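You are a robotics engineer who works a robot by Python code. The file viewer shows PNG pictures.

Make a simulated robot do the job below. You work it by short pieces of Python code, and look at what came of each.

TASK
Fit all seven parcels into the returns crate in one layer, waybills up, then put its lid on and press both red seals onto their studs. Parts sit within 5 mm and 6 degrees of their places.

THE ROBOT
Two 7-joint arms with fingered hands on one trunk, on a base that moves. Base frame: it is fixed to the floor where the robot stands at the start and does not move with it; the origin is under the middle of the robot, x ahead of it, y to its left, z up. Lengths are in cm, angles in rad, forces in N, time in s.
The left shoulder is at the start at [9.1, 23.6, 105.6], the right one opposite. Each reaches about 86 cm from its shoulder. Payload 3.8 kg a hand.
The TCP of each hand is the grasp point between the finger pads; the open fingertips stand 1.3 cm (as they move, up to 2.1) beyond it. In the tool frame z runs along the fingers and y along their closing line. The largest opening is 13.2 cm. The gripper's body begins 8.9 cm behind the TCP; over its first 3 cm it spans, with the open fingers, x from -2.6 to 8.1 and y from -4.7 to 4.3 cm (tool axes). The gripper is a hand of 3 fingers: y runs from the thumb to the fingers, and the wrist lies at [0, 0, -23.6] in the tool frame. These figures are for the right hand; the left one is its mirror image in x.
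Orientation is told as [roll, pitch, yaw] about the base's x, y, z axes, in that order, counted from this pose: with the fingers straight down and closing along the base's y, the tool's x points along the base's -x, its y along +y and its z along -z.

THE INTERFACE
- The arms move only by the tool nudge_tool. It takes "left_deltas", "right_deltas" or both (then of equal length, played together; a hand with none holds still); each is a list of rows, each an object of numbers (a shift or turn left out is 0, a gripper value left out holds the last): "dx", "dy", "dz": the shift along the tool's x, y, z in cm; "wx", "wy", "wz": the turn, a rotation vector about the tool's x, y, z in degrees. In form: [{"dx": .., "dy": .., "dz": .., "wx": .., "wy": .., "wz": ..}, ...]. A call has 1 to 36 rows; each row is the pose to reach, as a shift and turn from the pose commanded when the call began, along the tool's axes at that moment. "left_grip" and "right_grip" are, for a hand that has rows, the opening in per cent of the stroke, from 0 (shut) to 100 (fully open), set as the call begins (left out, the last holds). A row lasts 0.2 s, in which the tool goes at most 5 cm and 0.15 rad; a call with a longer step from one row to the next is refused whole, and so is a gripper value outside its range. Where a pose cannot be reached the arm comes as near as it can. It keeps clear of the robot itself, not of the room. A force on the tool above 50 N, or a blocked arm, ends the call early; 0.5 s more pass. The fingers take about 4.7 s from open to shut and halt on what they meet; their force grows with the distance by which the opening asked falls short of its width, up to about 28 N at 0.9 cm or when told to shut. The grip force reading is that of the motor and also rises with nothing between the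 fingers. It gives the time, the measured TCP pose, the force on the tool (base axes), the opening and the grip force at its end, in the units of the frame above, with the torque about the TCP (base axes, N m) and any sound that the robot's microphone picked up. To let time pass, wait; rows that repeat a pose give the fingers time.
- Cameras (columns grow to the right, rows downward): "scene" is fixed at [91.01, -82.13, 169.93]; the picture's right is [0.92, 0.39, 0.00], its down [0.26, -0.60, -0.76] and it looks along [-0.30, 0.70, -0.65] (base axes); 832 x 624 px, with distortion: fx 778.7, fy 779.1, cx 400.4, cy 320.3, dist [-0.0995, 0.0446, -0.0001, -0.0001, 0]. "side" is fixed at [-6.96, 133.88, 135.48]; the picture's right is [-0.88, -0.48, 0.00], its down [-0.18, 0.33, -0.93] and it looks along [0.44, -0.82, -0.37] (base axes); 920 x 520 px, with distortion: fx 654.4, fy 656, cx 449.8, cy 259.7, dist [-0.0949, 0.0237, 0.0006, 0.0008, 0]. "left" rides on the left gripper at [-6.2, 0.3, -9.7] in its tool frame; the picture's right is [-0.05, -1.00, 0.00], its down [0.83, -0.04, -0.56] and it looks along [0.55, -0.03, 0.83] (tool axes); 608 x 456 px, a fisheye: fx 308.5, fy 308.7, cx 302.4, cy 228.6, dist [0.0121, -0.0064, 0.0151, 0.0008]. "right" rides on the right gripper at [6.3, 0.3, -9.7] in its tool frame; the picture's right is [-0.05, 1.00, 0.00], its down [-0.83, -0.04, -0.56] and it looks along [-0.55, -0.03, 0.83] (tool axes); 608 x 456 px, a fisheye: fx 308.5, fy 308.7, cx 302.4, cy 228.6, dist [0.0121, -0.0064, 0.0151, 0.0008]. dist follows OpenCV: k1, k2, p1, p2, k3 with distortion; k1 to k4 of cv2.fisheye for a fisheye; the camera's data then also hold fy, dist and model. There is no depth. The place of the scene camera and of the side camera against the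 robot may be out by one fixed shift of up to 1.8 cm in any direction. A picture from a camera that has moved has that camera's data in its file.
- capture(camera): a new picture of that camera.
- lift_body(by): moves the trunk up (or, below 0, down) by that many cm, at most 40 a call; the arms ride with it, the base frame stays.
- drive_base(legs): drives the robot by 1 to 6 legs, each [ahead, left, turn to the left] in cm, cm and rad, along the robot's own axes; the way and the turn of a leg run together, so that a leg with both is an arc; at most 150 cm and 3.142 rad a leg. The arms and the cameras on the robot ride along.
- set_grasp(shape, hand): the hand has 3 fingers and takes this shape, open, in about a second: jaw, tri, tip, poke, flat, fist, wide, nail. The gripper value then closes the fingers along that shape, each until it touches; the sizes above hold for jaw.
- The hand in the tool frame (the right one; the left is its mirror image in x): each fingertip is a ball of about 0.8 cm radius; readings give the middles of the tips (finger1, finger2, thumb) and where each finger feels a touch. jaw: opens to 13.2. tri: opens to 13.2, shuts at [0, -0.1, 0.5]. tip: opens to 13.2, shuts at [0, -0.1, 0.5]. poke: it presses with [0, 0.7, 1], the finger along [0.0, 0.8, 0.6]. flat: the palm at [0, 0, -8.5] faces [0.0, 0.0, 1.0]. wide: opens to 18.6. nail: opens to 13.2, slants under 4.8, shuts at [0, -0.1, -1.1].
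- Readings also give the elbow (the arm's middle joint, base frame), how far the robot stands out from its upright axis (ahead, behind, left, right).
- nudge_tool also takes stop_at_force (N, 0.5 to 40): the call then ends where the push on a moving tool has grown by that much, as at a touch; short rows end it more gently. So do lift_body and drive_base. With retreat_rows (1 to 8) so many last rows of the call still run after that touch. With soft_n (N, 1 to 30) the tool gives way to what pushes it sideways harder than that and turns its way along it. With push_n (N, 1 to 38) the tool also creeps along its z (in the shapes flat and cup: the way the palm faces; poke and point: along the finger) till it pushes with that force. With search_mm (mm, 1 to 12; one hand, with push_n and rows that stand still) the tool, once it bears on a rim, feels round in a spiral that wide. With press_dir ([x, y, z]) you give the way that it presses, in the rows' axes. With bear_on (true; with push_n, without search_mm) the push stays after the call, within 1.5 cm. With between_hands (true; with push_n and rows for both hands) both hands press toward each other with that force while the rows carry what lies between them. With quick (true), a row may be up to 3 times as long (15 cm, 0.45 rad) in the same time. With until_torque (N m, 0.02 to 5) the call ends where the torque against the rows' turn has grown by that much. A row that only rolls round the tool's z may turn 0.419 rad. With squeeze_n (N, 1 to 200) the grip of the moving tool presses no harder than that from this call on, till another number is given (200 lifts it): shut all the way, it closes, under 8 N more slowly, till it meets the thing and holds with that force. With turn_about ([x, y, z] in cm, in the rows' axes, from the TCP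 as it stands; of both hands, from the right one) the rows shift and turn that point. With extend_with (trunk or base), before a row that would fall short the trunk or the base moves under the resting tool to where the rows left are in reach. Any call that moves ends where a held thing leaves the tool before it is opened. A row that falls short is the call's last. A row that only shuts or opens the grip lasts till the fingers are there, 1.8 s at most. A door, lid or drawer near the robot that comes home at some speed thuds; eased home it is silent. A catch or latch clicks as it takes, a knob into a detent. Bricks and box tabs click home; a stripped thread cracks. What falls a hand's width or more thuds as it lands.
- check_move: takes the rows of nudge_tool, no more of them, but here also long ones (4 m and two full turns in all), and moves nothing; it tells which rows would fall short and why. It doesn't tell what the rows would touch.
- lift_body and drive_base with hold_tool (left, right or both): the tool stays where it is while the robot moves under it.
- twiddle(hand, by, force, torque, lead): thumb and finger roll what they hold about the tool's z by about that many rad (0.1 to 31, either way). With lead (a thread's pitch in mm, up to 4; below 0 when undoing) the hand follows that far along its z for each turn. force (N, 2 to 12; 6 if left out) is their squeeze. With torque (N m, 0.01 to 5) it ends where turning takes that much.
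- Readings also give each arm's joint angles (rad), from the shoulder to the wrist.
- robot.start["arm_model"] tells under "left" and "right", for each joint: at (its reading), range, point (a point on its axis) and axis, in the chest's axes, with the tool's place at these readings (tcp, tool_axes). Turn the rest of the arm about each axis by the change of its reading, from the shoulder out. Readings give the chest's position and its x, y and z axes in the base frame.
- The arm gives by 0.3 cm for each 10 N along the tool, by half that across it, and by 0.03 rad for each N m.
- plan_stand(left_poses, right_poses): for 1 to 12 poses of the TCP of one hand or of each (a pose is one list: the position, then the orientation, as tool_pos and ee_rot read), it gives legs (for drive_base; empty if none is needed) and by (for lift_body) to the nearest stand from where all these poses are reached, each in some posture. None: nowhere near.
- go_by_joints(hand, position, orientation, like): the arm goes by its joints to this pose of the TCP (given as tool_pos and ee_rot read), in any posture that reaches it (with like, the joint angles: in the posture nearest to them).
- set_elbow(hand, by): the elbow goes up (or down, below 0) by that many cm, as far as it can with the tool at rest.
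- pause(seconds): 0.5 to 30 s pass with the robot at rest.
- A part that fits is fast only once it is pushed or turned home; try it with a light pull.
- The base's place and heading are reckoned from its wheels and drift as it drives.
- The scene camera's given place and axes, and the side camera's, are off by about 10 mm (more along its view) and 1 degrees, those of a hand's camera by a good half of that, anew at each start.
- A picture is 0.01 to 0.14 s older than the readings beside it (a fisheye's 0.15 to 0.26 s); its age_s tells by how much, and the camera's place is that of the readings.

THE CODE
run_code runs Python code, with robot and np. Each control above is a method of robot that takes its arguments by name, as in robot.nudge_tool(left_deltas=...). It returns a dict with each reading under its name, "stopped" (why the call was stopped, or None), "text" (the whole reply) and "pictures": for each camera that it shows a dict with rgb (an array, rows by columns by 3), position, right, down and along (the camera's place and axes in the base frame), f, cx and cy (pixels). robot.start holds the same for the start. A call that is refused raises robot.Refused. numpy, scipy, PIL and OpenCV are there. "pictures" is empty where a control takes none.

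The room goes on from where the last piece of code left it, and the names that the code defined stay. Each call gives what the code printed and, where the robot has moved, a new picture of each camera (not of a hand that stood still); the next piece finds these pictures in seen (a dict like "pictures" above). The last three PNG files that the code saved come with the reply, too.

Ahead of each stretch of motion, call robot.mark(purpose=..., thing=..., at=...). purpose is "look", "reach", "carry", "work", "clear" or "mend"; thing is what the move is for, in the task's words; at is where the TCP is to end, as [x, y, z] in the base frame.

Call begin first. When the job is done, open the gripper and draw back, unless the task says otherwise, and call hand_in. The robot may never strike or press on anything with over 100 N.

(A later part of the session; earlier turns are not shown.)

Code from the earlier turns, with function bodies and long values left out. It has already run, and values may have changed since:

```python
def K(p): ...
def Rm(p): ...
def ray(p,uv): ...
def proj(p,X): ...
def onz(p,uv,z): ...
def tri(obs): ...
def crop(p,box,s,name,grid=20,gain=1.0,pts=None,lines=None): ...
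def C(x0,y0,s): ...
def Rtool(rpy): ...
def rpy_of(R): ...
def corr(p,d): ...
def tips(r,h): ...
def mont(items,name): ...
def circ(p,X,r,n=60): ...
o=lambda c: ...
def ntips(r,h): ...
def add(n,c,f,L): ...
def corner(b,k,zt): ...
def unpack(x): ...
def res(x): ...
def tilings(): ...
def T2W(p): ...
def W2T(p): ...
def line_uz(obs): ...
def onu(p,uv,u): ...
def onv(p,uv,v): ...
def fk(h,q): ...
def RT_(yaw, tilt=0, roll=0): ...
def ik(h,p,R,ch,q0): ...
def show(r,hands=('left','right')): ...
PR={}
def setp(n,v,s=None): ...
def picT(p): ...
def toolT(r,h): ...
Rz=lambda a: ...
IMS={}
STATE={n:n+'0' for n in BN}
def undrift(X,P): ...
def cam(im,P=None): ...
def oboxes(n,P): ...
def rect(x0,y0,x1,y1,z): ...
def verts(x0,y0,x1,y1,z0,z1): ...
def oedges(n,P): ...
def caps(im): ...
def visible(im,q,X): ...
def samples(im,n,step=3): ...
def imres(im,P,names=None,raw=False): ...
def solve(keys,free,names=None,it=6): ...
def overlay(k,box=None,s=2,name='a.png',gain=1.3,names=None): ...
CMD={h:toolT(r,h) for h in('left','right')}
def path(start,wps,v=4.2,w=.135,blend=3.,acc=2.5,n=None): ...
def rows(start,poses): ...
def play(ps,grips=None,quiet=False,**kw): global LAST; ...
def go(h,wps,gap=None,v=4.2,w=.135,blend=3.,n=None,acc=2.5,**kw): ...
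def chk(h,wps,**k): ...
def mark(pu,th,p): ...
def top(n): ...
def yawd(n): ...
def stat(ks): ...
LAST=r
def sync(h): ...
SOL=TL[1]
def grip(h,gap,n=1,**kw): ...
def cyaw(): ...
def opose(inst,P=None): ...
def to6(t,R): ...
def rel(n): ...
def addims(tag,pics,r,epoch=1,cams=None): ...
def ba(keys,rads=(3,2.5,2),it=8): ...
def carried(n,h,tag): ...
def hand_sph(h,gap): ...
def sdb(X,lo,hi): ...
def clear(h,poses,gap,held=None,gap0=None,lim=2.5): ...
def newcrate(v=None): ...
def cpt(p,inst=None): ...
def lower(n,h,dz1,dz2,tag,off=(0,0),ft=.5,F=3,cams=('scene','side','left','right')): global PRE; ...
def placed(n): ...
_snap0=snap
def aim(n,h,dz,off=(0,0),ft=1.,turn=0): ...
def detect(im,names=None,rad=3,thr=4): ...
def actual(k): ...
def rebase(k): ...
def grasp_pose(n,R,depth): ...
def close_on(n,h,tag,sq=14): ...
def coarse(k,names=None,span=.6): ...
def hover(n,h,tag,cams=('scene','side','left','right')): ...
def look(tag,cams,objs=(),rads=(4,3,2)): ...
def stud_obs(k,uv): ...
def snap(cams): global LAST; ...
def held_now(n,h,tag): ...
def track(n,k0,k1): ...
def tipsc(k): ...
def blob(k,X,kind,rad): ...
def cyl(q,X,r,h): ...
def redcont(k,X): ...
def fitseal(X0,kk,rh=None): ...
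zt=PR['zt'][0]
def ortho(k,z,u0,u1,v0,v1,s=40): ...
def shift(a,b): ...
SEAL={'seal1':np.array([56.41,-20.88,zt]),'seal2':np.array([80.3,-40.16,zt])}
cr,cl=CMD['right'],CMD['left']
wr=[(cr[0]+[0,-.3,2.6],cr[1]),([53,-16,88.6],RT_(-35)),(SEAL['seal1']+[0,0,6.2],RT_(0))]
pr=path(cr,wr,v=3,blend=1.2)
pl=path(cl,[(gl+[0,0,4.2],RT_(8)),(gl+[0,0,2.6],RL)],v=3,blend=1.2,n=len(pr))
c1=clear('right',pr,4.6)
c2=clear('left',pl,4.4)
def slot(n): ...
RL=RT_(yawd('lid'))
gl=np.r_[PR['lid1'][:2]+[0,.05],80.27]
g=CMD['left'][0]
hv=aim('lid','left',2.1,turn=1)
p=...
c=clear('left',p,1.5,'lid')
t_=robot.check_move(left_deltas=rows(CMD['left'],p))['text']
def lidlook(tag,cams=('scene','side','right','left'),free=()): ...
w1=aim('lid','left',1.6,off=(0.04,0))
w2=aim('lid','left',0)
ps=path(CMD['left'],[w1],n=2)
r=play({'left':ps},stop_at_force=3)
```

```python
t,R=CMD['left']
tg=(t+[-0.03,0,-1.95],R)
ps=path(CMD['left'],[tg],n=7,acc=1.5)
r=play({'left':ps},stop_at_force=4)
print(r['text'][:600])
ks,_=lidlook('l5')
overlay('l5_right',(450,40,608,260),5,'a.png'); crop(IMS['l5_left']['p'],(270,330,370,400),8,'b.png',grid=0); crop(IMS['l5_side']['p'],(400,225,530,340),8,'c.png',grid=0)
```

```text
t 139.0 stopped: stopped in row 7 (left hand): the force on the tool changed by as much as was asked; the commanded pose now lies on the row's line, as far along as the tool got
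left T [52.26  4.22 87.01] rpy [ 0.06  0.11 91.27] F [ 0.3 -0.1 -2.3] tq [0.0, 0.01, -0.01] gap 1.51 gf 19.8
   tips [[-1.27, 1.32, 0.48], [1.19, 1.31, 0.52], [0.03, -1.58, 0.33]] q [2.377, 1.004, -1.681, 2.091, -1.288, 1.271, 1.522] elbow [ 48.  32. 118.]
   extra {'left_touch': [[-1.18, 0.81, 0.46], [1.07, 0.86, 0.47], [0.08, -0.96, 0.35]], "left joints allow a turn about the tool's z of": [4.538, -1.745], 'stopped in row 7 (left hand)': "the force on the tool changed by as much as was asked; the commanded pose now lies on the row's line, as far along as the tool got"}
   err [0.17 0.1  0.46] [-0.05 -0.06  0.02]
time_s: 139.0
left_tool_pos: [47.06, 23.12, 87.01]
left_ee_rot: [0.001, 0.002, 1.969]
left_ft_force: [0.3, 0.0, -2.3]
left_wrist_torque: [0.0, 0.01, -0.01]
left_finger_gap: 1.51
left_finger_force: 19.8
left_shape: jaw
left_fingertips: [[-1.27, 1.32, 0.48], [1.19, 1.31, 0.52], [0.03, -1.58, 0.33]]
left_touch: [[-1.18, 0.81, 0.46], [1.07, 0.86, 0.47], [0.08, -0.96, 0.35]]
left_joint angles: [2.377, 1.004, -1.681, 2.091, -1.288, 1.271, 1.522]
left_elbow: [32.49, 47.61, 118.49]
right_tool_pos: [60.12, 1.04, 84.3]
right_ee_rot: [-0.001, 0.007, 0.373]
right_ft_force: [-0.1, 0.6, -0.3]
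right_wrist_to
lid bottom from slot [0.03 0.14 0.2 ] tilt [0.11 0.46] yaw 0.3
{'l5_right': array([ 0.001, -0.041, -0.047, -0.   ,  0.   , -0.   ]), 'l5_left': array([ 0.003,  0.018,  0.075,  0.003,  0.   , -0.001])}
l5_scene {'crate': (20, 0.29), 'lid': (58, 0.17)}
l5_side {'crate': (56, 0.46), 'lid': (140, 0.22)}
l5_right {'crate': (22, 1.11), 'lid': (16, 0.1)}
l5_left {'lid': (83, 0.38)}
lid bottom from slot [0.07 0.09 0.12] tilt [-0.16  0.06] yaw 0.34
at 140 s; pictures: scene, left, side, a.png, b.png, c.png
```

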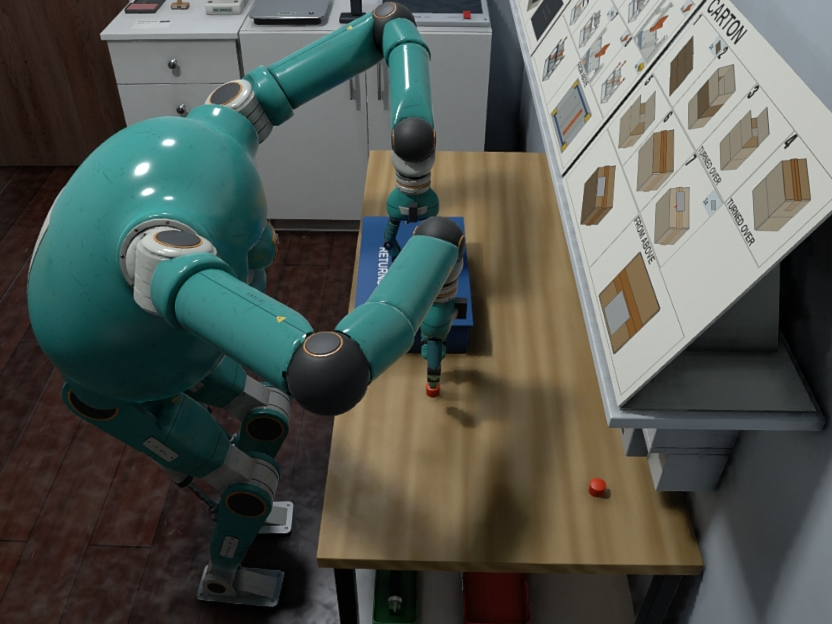

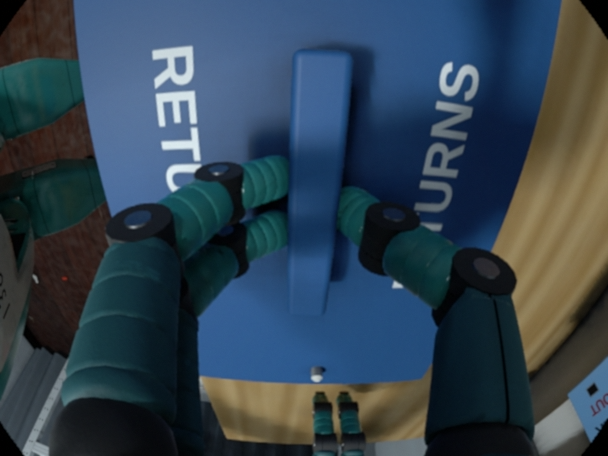

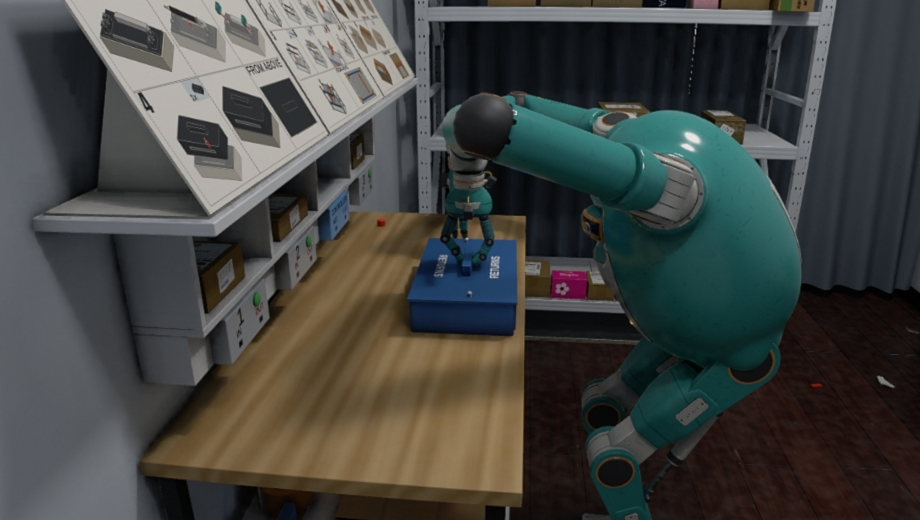

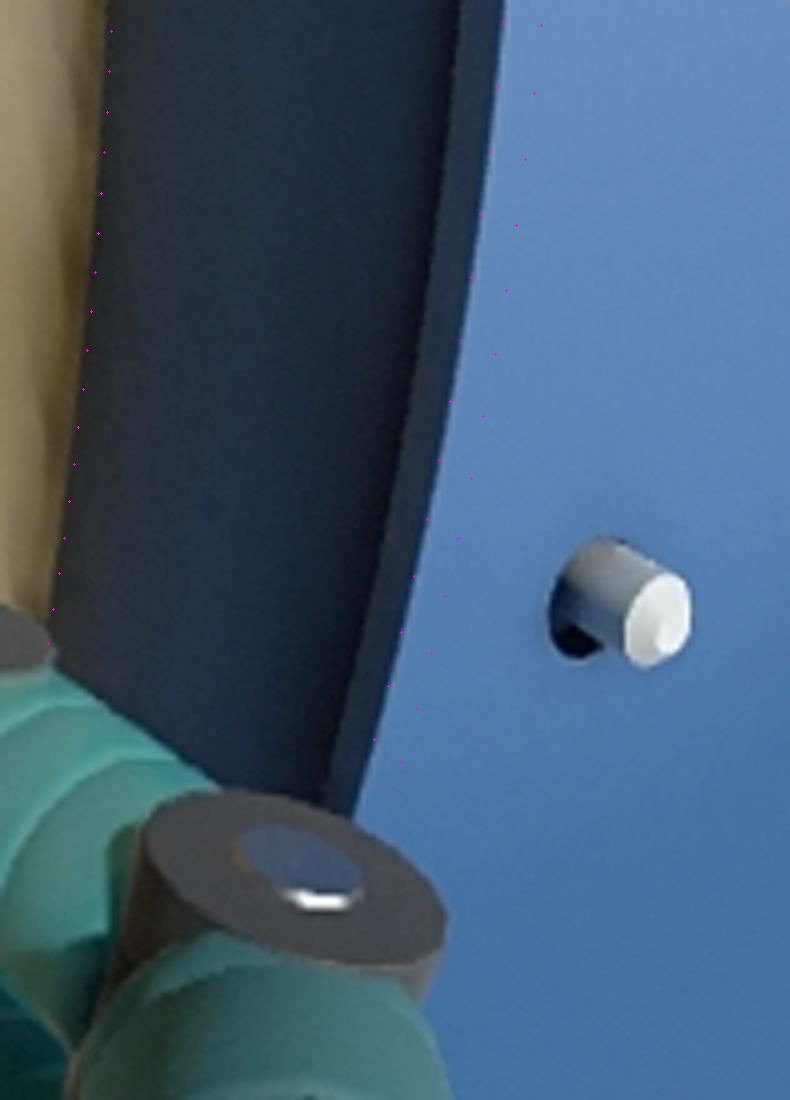

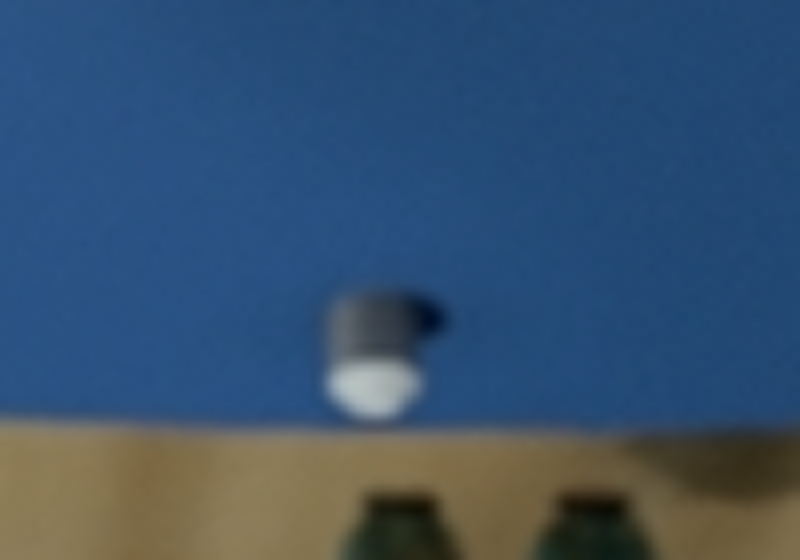

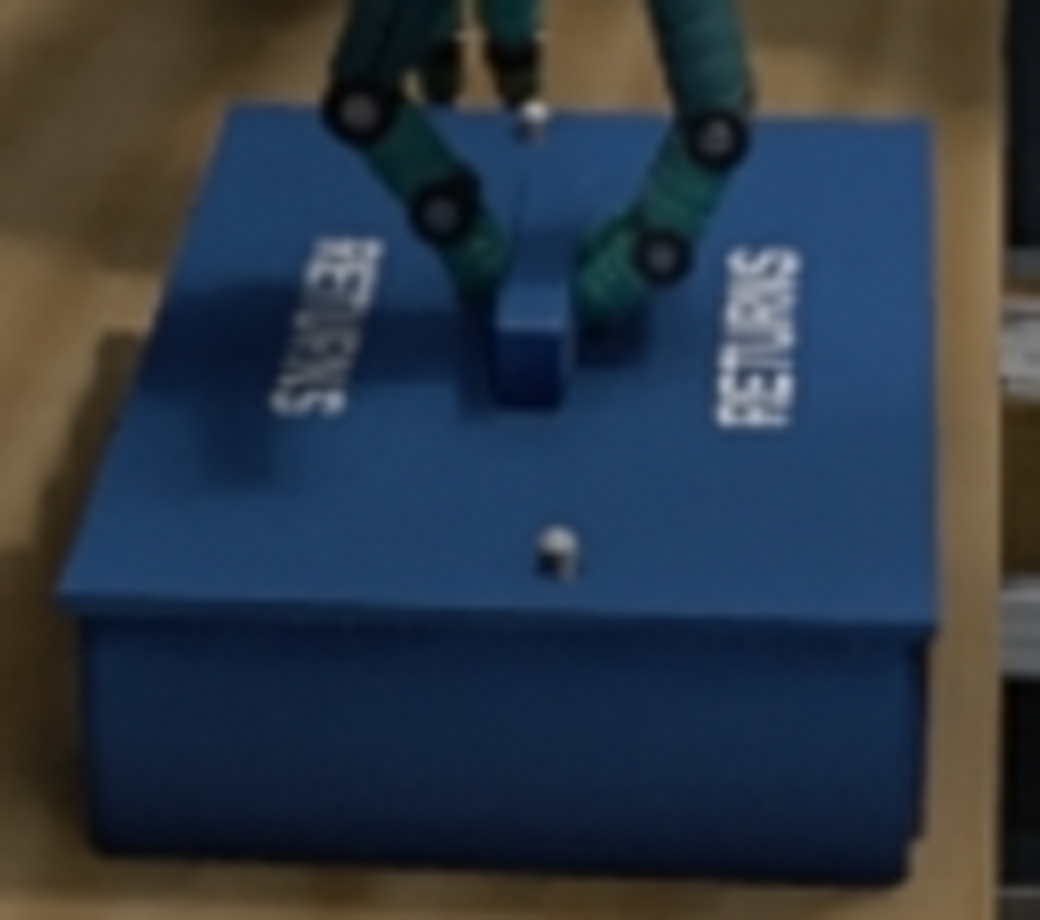

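```python
t,R=CMD['left']
mark('work','lid',t+[0,0,-.2])
r=play({'left':[CMD['left']]*4},push_n=10)
print([l for l in r['text'].split('\n') if not l.startswith(('left_','right_'))])
pics,_=_snap0(['scene','side','right','left'])
crop(pics['right'],(450,40,608,260),5,'a.png',grid=0)
```

```text
t 140.6 stopped: None
left T [52.34  4.06 86.9 ] rpy [-0.    0.17 91.33] F [-0.9  3.1  7. ] tq [0.02, 0.06, -0.01] gap 1.54 gf 20.2
   tips [[-1.27, 1.32, 0.48], [1.19, 1.31, 0.52], [0.03, -1.58, 0.33]] q [2.374, 1.0, -1.681, 2.089, -1.292, 1.269, 1.524] elbow [ 48.  32. 118.]
   extra {'left_mean force': [-1.03, 1.0, 4.9], 'left_touch': [[-1.21, 0.82, 0.5], [1.13, 0.78, 0.51], [-0.05, -1.0, 0.23]], 'right_mean force': [-0.01, 0.02, 0.13], "left joints allow a turn about the tool's z of": [4.538, -1.745]}
   err [ 0.08 -0.16 -0.11] [-0.06 -0.06  0.06]
['time_s: 140.6', "left joints allow a turn about the tool's z of: [4.538, -1.745]", 'trunk travel left (down, up): [-35.5, 12.6]', 'robot x, y, heading: [11.36, 1.22, 0.383]', 'stands out: [49.9, 28.0, 42.2, 52.0]', 'chest position: [15.53, 2.76, 105.41]', 'chest axes: [[0.8142, 0.3288, -0.4785], [-0.3745, 0.9272, -0.0001], [0.4437, 0.1793, 0.8781]]']
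at 141 s; pictures: scene, side, a.png
```

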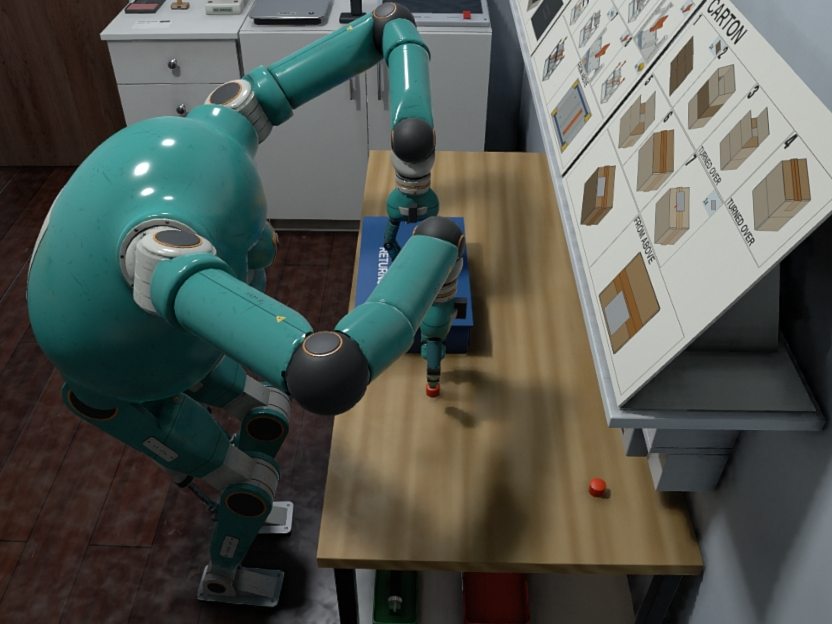

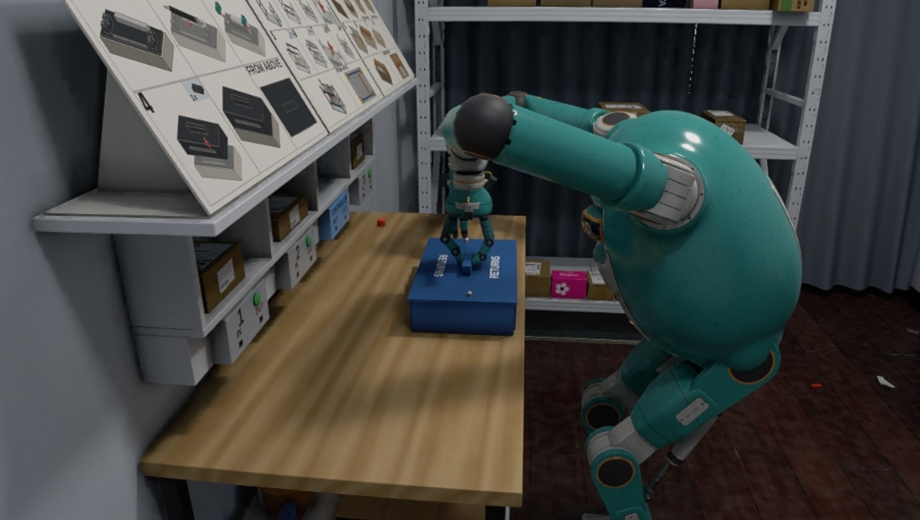

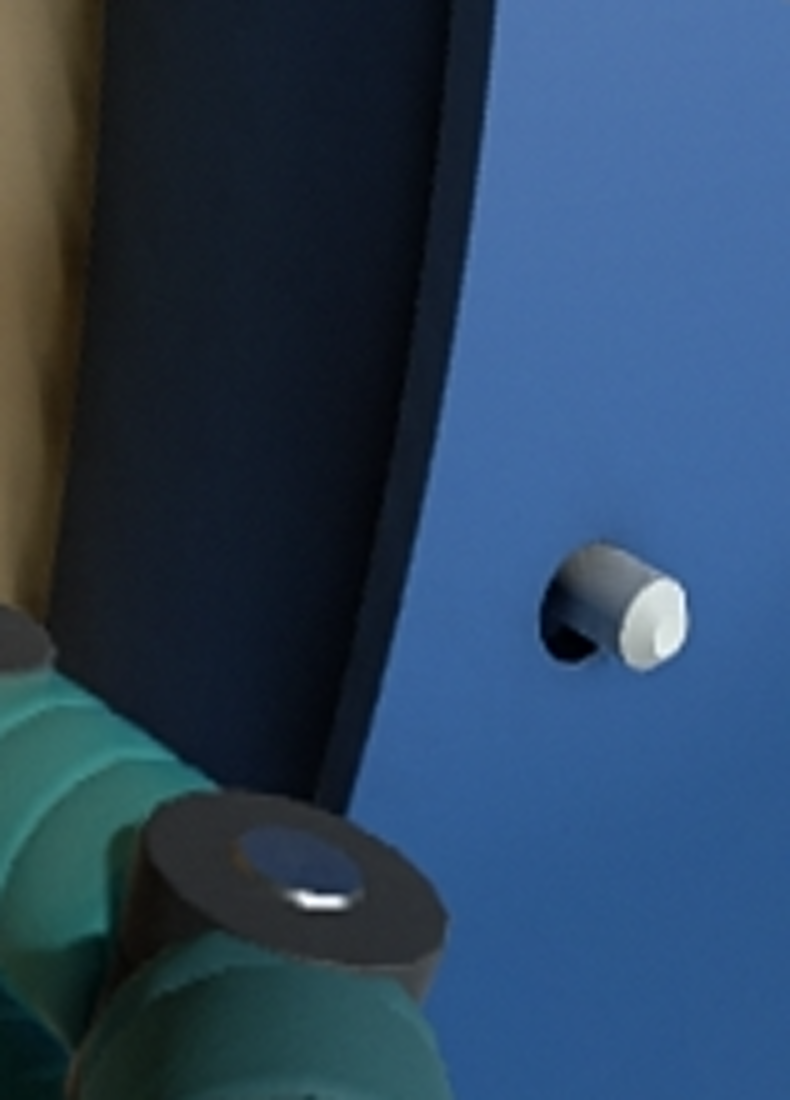

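```python
carried('lid','left','l6')
t,R=CMD['left']; PL=np.array([49.,40.,91.])
mark('clear','lid',PL)
r=grip('left',4.0,quiet=True); show(r,['left'])
CMD['left']=toolT(r,'left'); t,R=CMD['left']
ps=path(CMD['left'],[(t+[0,0,4.6],R),(PL,R)],blend=2.5)
o=clear('left',ps,6.5)
if min([v[0] for v in o.values()]+[9])>0.1:
    r=play({'left':ps},{'left':6.5})
    newcrate() if False else None
    ks=look('l6',['scene','side','right','left'],['lid'])
    rel('lid')
    overlay('l6_left',None,2,'a.png'); overlay('l6_right',None,2,'b.png')
```

```text
lid bottom from slot [ 0.1  -0.02  0.09] tilt [0.06 0.4 ] yaw 0.36
t 142.2 stopped: None
left T [52.33  4.08 86.85] rpy [ 0.06  0.06 91.33] F [ 0.9 -0.6 -0.4] tq [0.02, -0.01, 0.0] gap 4.02 gf 0.0
   tips [[-1.17, 2.83, 0.5], [1.19, 2.84, 0.5], [0.0, -2.8, 0.4]] q [2.374, 1.0, -1.681, 2.089, -1.292, 1.271, 1.524] elbow [ 47.  33. 119.]
   extra {'left_mean force': [-0.16, 0.13, 0.38], 'right_mean force': [-0.02, -0.23, -0.12], "left joints allow a turn about the tool's z of": [4.538, -1.745]}
11 rows; clearances {('fing', 'lid'): (0.84, 0.25), ('fing', 'A'): (2.12, 0.25), ('fing', 'W'): (2.38, 0.25), ('fing', 'Y'): (1.9, 0.25), ('fing', 'Bg'): (2.0, 0.25)}
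t 144.8 stopped: None
left T [48.97 39.93 90.62] rpy [ 0.06  0.17 91.33] F [-0.1  0.9  0.4] tq [-0.02, 0.01, 0.0] gap 6.44 gf 0.1
   tips [[-1.14, 4.0, 0.52], [1.21, 4.04, 0.52], [-0.06, -4.14, 0.43]] q [2.236, 2.058, -1.651, 2.103, -1.312, 1.546, 0.515] elbow [ 21.  52. 114.]
   extra {"left joints allow a turn about the tool's z of": [3.491, -2.443]}
   err [-0.03 -0.07 -0.38] [-0.11 -0.    0.  ]
l6_right [-0.001  0.028 -0.029  0.     0.001 -0.001]
l6_left [ 0.023  0.058  0.01  -0.002 -0.001  0.002]
lid [52.492  4.202 84.707  0.004  0.     1.596]
l6_scene {'crate': (19, 0.33), 'lid': (70, 0.21)}
l6_side {'crate': (73, 0.65), 'lid': (106, 0.16)}
l6_right {'crate': (19, 0.16), 'lid': (30, 0.56)}
l6_left {'crate': (94, 0.76), 'lid': (93, 0.21)}
lid bottom from slot [ 0.09 -0.17  0.12] tilt [0.23 0.02] yaw 0.36
at 145 s; pictures: scene, left, side, a.png, b.png
```

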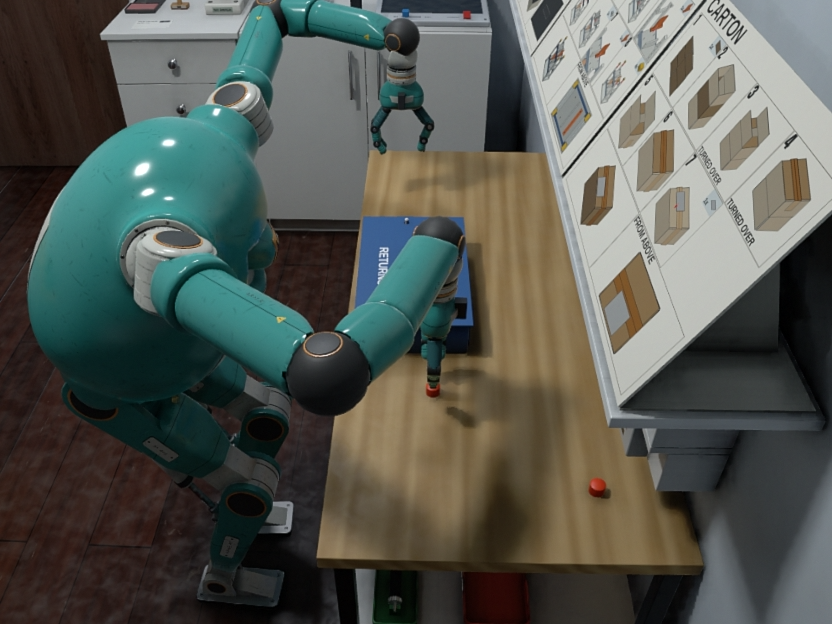

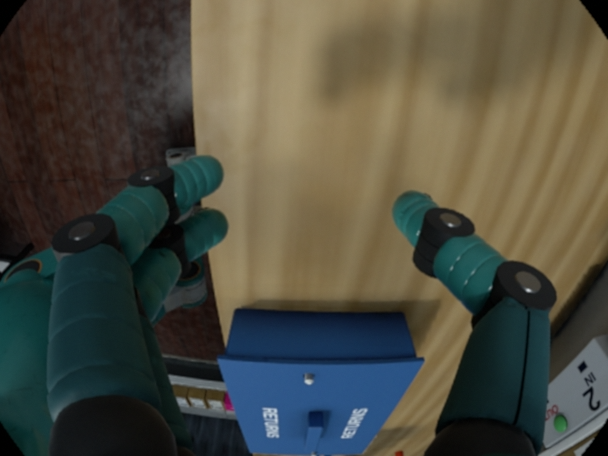

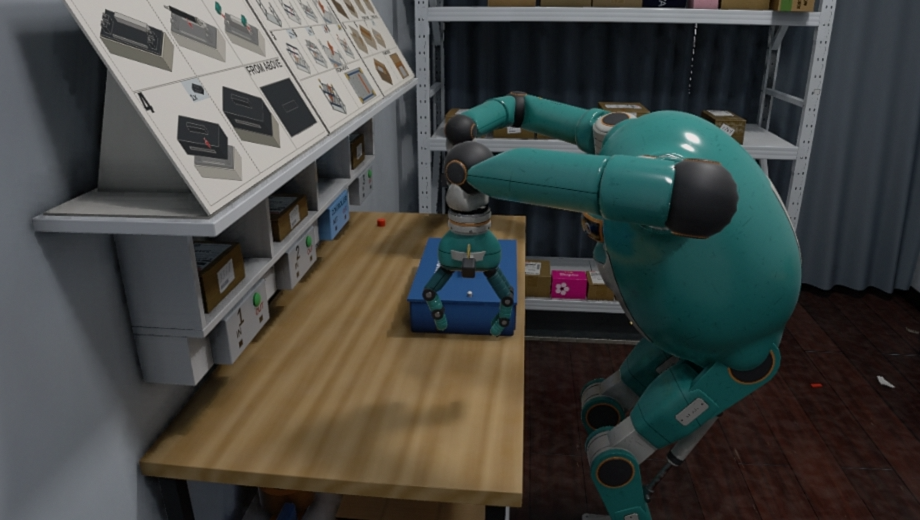

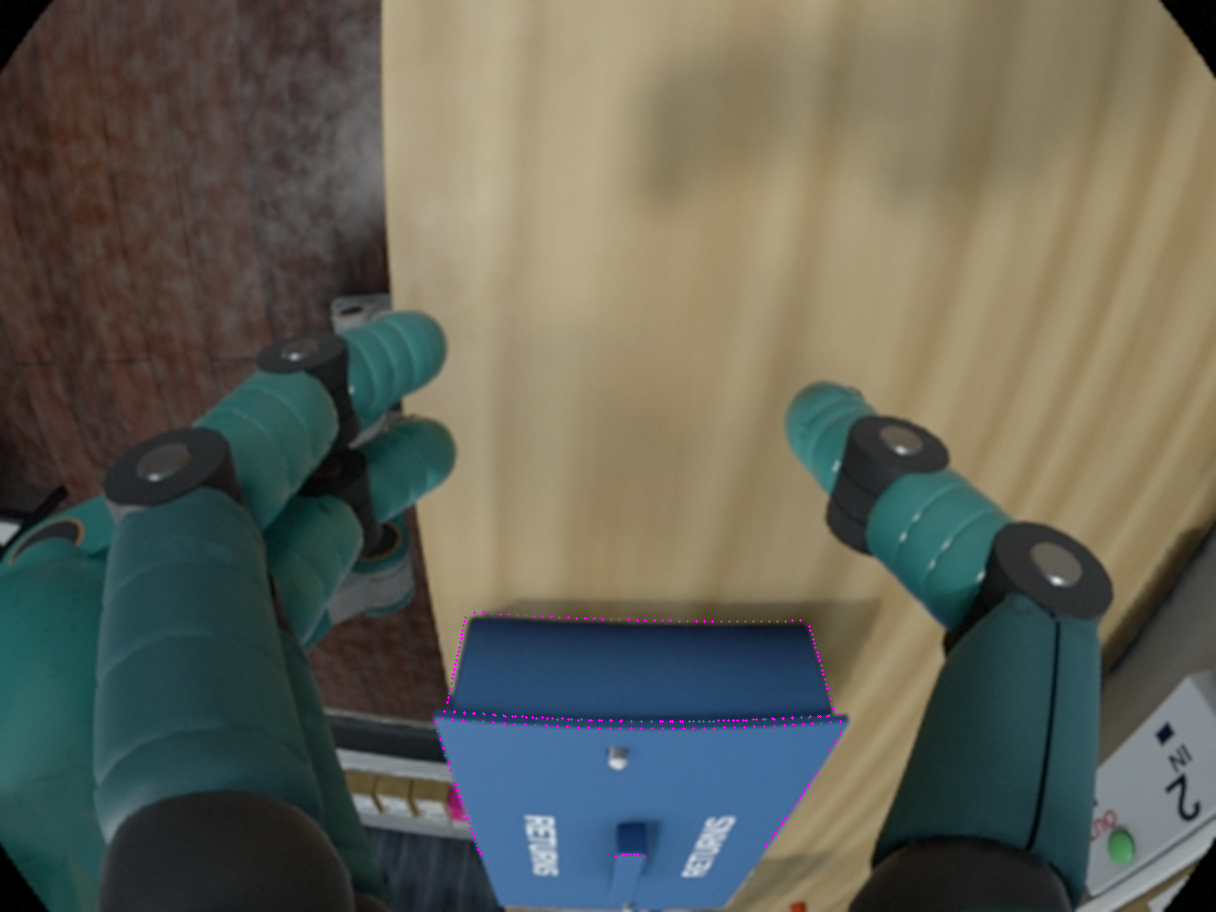

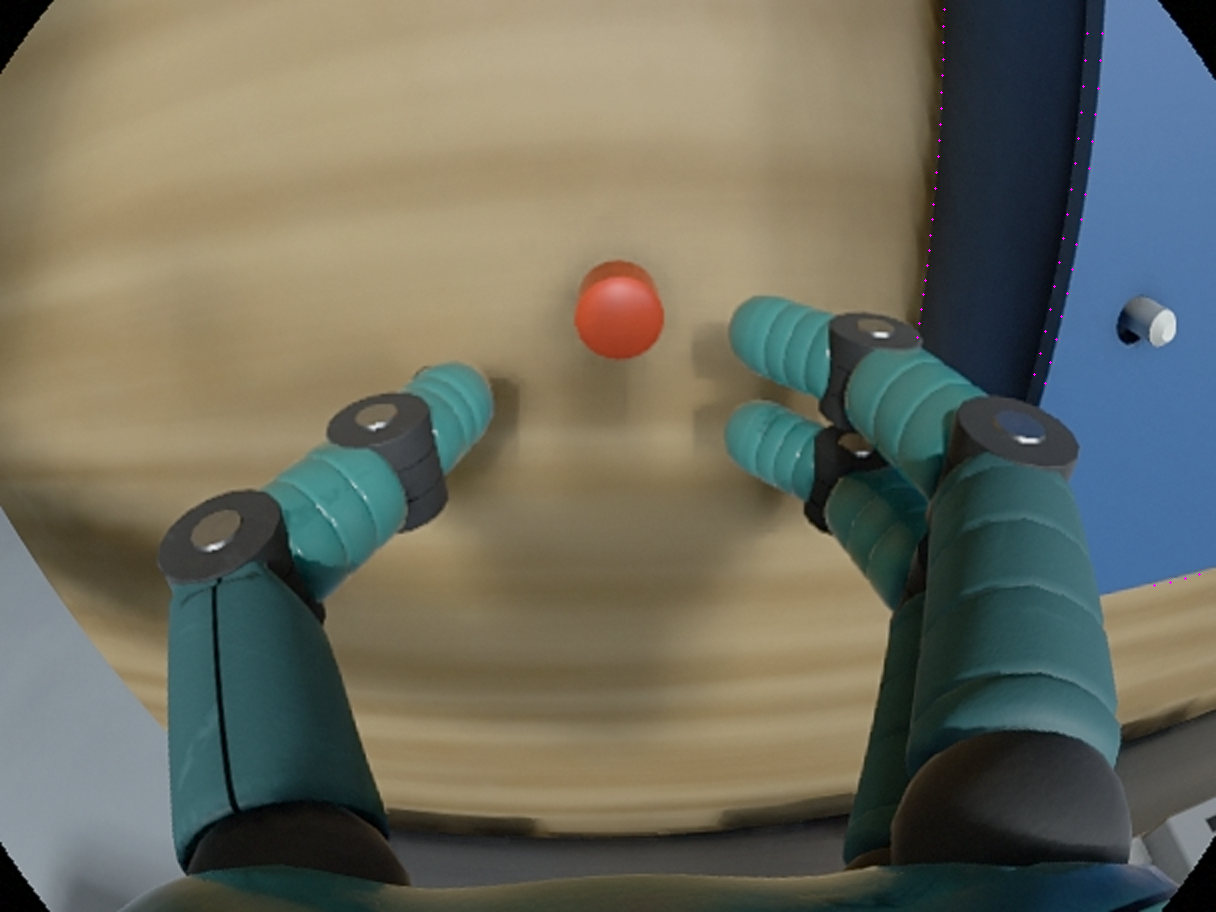

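```python
print(SEAL)
print(fitseal(SEAL[list(SEAL)[0]],['l6_right']))
print(actual('l6_right'))
print({n:(opose(STATE[n])[0][2]+max(b[1][2] for b in oboxes(n,PR))).round(2) for n in STATE})
crop(IMS['l6_right']['p'],(545,135,605,185),16,'a.png',grid=10); crop(IMS['l6_left']['p'],(290,360,330,395),20,'b.png',grid=5); crop(IMS['l6_scene']['p'],(392,208,422,233),28,'c.png',grid=5)
```

```text
{'seal1': array([ 56.41 , -20.88 ,  78.073]), 'seal2': array([ 80.3  , -40.16 ,  78.073])}
(array([ 56.34 , -20.853,   1.126,   1.567]), array([0.225]))
(array([ 56.218, -21.209,  84.261]), array([[-1.   , -0.   , -0.006],
       [-0.   ,  1.   , -0.002],
       [ 0.006, -0.002, -1.   ]]))
{'crate': np.float64(84.58), 'lid': np.float64(87.41), 'A': np.float64(83.83), 'B': np.float64(83.74), 'G': np.float64(84.13), 'Sm': np.float64(83.47), 'W': np.float64(83.76), 'Y': np.float64(84.04), 'Bg': np.float64(83.94)}
at 145 s; pictures: a.png, b.png, c.png
```

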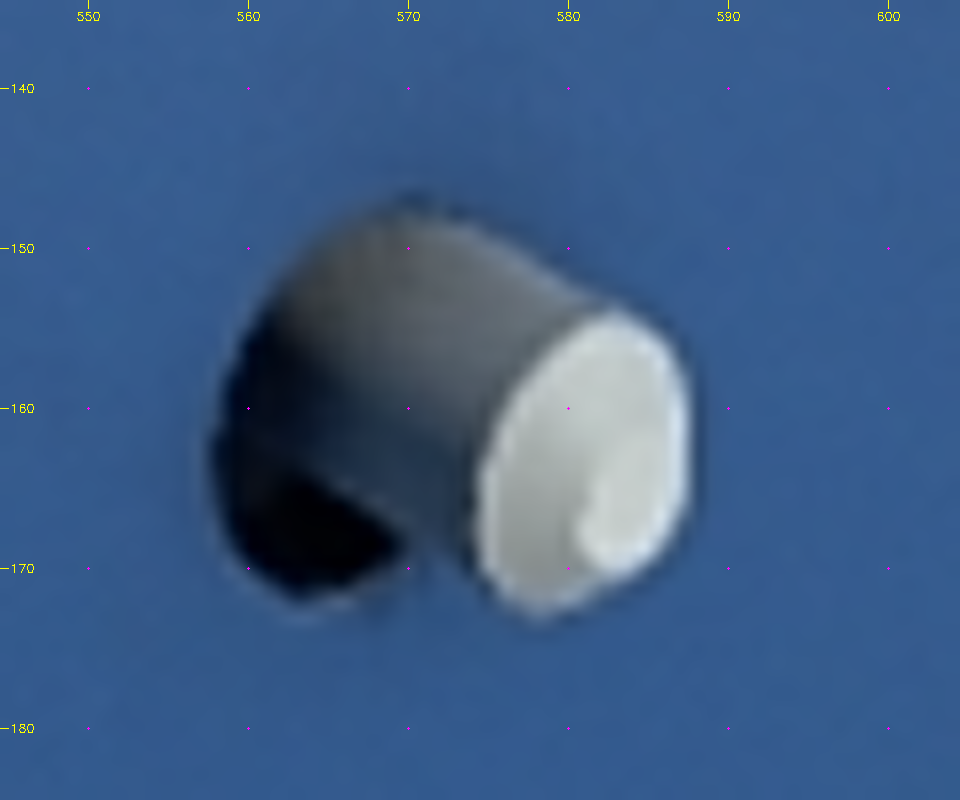

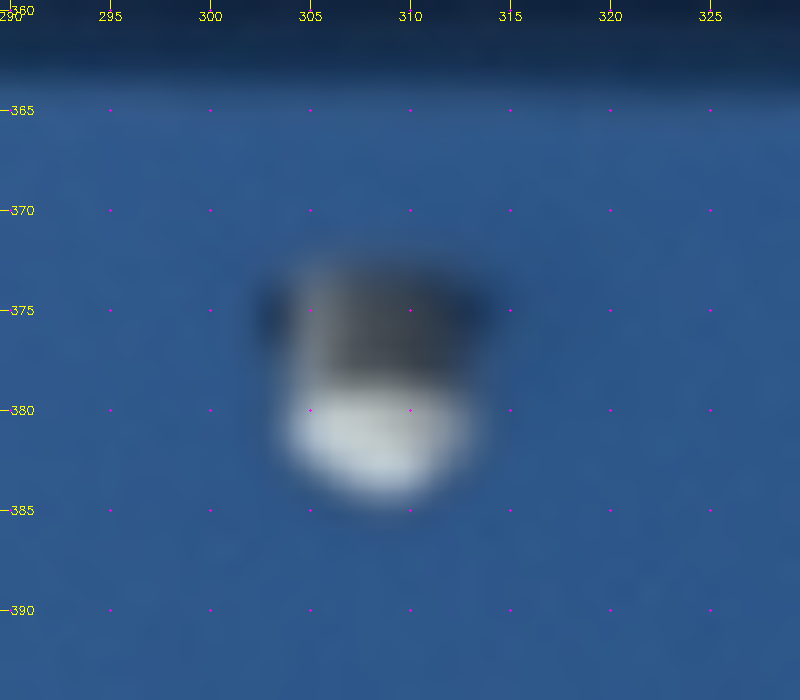

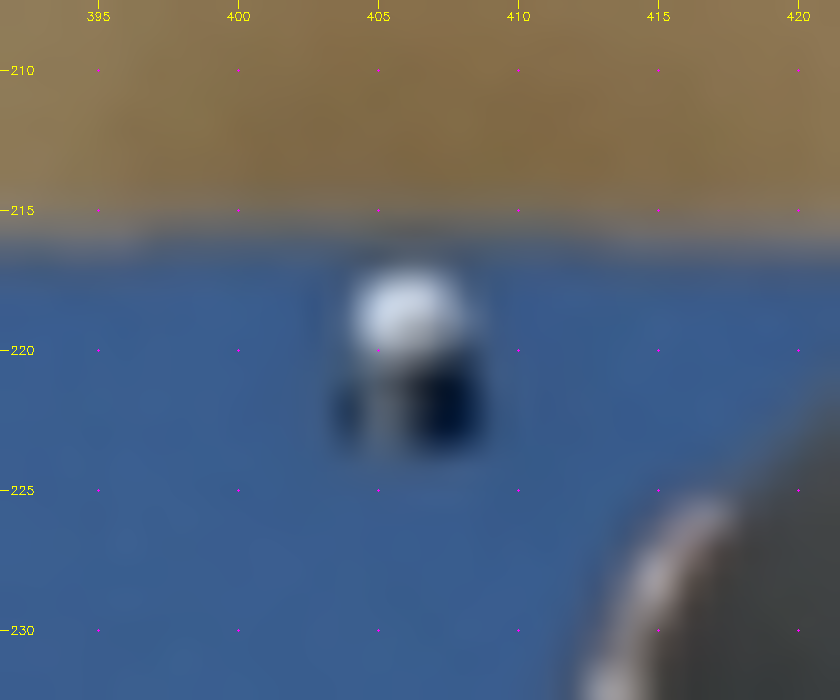

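```python
Xf,e=tri([(cam(IMS['l6_left']),np.array([308.4,381.1])),(cam(IMS['l6_scene']),np.array([406.2,218.9]))]); print('far stud shoulder',Xf,e, proj(cam(IMS['l6_side']),Xf))
q=cam(IMS['l6_right'])
for z in (85.0,85.1): print(z,onz(q,[566.5,159.5],z),onz(q,[580.3,163.2],z+.8),onz(q,[584,165.5],z+1.05))
SEAL['seal1']=np.array([56.34,-20.85,zt]); S1=SEAL['seal1'].copy()
rebase('l6_right')
Rg=RT_(0,0); tg=S1+[0,-0.2,1.1+.47]
ps=path(CMD['right'],[(tg,Rg)],v=2.0)
o=clear('right',ps,3.6)
mark('reach','first red seal',tg)
r=play({'right':ps},{'right':3.6},stop_at_force=4)
ks=look('s1',['scene','right'])
print(fitseal(S1,['s1_right']),fitseal(S1,['s1_right'],(1.126,1.567))); print(actual('s1_right'))
```

```text
far stud shoulder [50.84  18.539 85.9  ] [array([-0.5, -0. ]), array([ 0.2, -0. ])] [[469.162 291.673]]
85.0 [[ 54.108 -10.058  85.   ]] [[ 53.924 -10.05   85.8  ]] [[ 53.913 -10.082  86.05 ]]
85.1 [[ 54.072 -10.174  85.1  ]] [[ 53.886 -10.176  85.9  ]] [[ 53.875 -10.211  86.15 ]]
4 rows; clearances {('fing', 'seal1'): (0.5, 3.25), ('fing', 'table'): (0.25, 4)}
t 147.6 stopped: None
right T [ 56.43 -20.92  79.6 ] rpy [ 0.    0.   -0.06] F [-0.2 -0.1  1.2] tq [-0.02, -0.02, -0.02] gap 3.51 gf 0.2
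   tips [[1.17, 2.57, 0.61], [-1.23, 2.56, 0.58], [-0.05, -2.74, 0.4]] q [1.777, 1.239, -1.262, 2.079, 1.552, -1.47, -0.312] elbow [ 45. -48. 106.]
   extra {"right joints allow a turn about the tool's z of": [3.316, -2.618]}
   err [ 0.09  0.13 -0.04] [ 0.    0.   -0.06]
s1_right [ 0.    -0.019 -0.111 -0.001  0.    -0.   ]
s1_scene {'crate': (11, 0.3), 'lid': (102, 0.23)}
s1_right {'crate': (18, 0.19), 'lid': (9, 1.73)}
(array([ 56.406, -20.932,   1.126,   1.613]), array([0.278])) (array([ 56.422, -20.931]), array([0.397]))
(array([ 56.447, -20.98 ,  79.489]), array([[-1.   ,  0.001, -0.   ],
       [ 0.001,  1.   , -0.001],
       [ 0.   , -0.001, -1.   ]]))
at 148 s; pictures: scene, right, side
```

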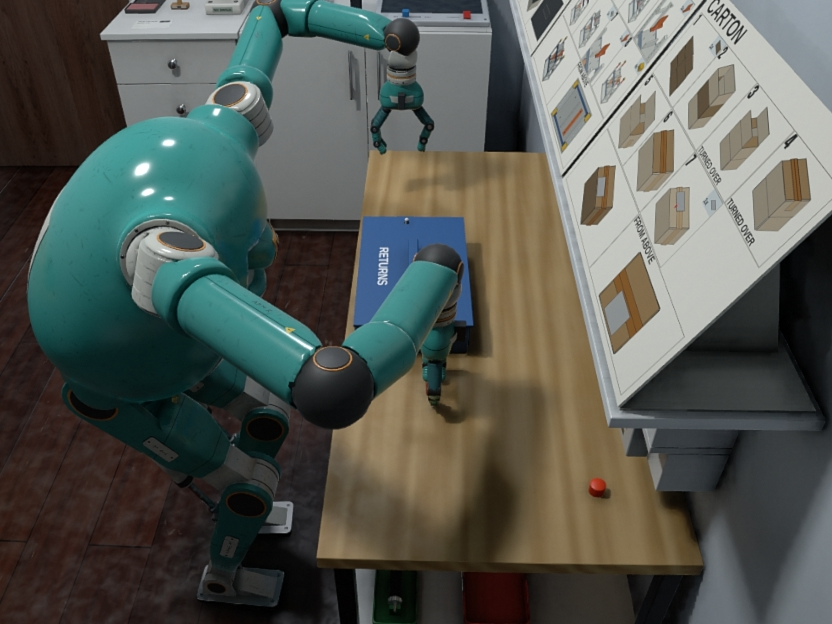

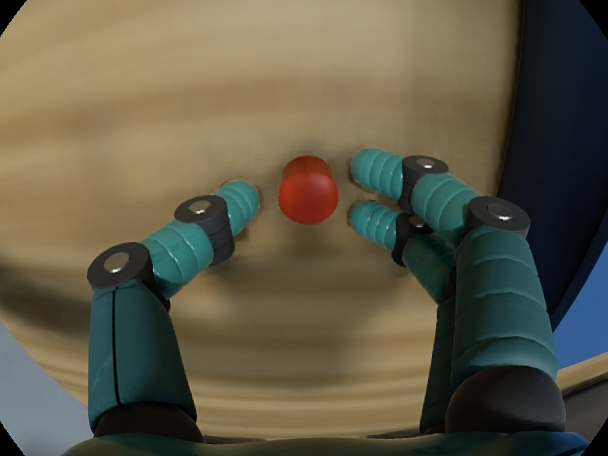

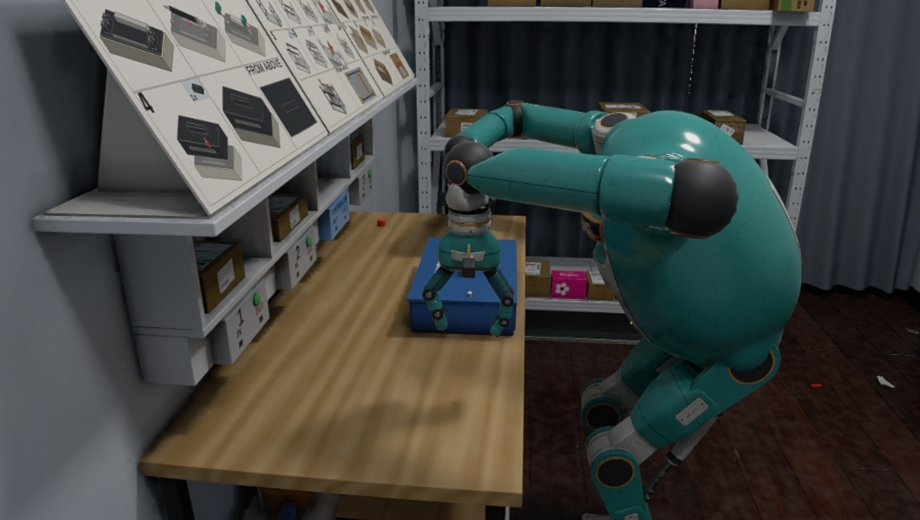

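```python
rebase('s1_right'); t,R=CMD['right']
r=play({'right':[(t+[0,0,.2],R)]*5},{'right':0},squeeze_n=16)
ks=look('s2',['right'])
show(LAST,['right'])
print(fitseal(S1,['s2_right'])); print(actual('s2_right'))
crop(IMS['s2_right']['p'],(220,120,400,260),6,'a.png',grid=0)
```

```text
t 149.6 stopped: None
right T [ 56.48 -20.99  79.94] rpy [ 0.    0.   -0.06] F [-0.8 -0.1  0.2] tq [0.02, -0.01, 0.01] gap 1.39 gf 10.8
   tips [[1.25, 1.47, 0.6], [-1.27, 1.35, 0.58], [0.01, -1.63, 0.43]] q [1.78, 1.243, -1.26, 2.079, 1.557, -1.473, -0.312] elbow [ 44. -48. 107.]
   extra {'left_mean force': [-0.07, 0.05, -0.14], 'right_mean force': [0.2, 0.16, 0.47], 'right_touch': [[0.72, 1.02, 0.47], [-0.67, 1.01, 0.46], [-0.01, -0.96, 0.42]], "right joints allow a turn about the tool's z of": [3.316, -2.618]}
   err [ 0.03 -0.01  0.25] [ 0.03 -0.01  0.01]
s2_right [-0.     0.005 -0.164 -0.001  0.001 -0.001]
s2_right {'crate': (16, 0.94), 'lid': (14, 0.61)}
t 150.1 stopped: None
right T [ 56.47 -20.97  79.94] rpy [ 0.    0.   -0.06] F [ 0.4 -0.5  0.4] tq [-0.02, -0.02, -0.01] gap 1.38 gf 10.9
   tips [[1.25, 1.47, 0.6], [-1.27, 1.35, 0.58], [0.01, -1.63, 0.43]] q [1.78, 1.241, -1.26, 2.079, 1.557, -1.473, -0.312] elbow [ 44. -48. 107.]
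   extra {'left_mean force': [0.07, 0.27, 0.01], 'right_mean force': [-0.01, -0.21, 0.29], 'right_touch': [[0.81, 1.04, 0.61], [-0.63, 1.01, 0.45], [-0.03, -1.01, 0.37]], '_paused': True}
(array([ 56.331, -20.787,   1.094,   1.689]), array([0.67]))
(array([ 56.474, -20.968,  79.776]), array([[-1.   ,  0.002, -0.001],
       [ 0.002,  1.   , -0.001],
       [ 0.001, -0.001, -1.   ]]))
at 150 s; pictures: scene, right, side, a.png
```

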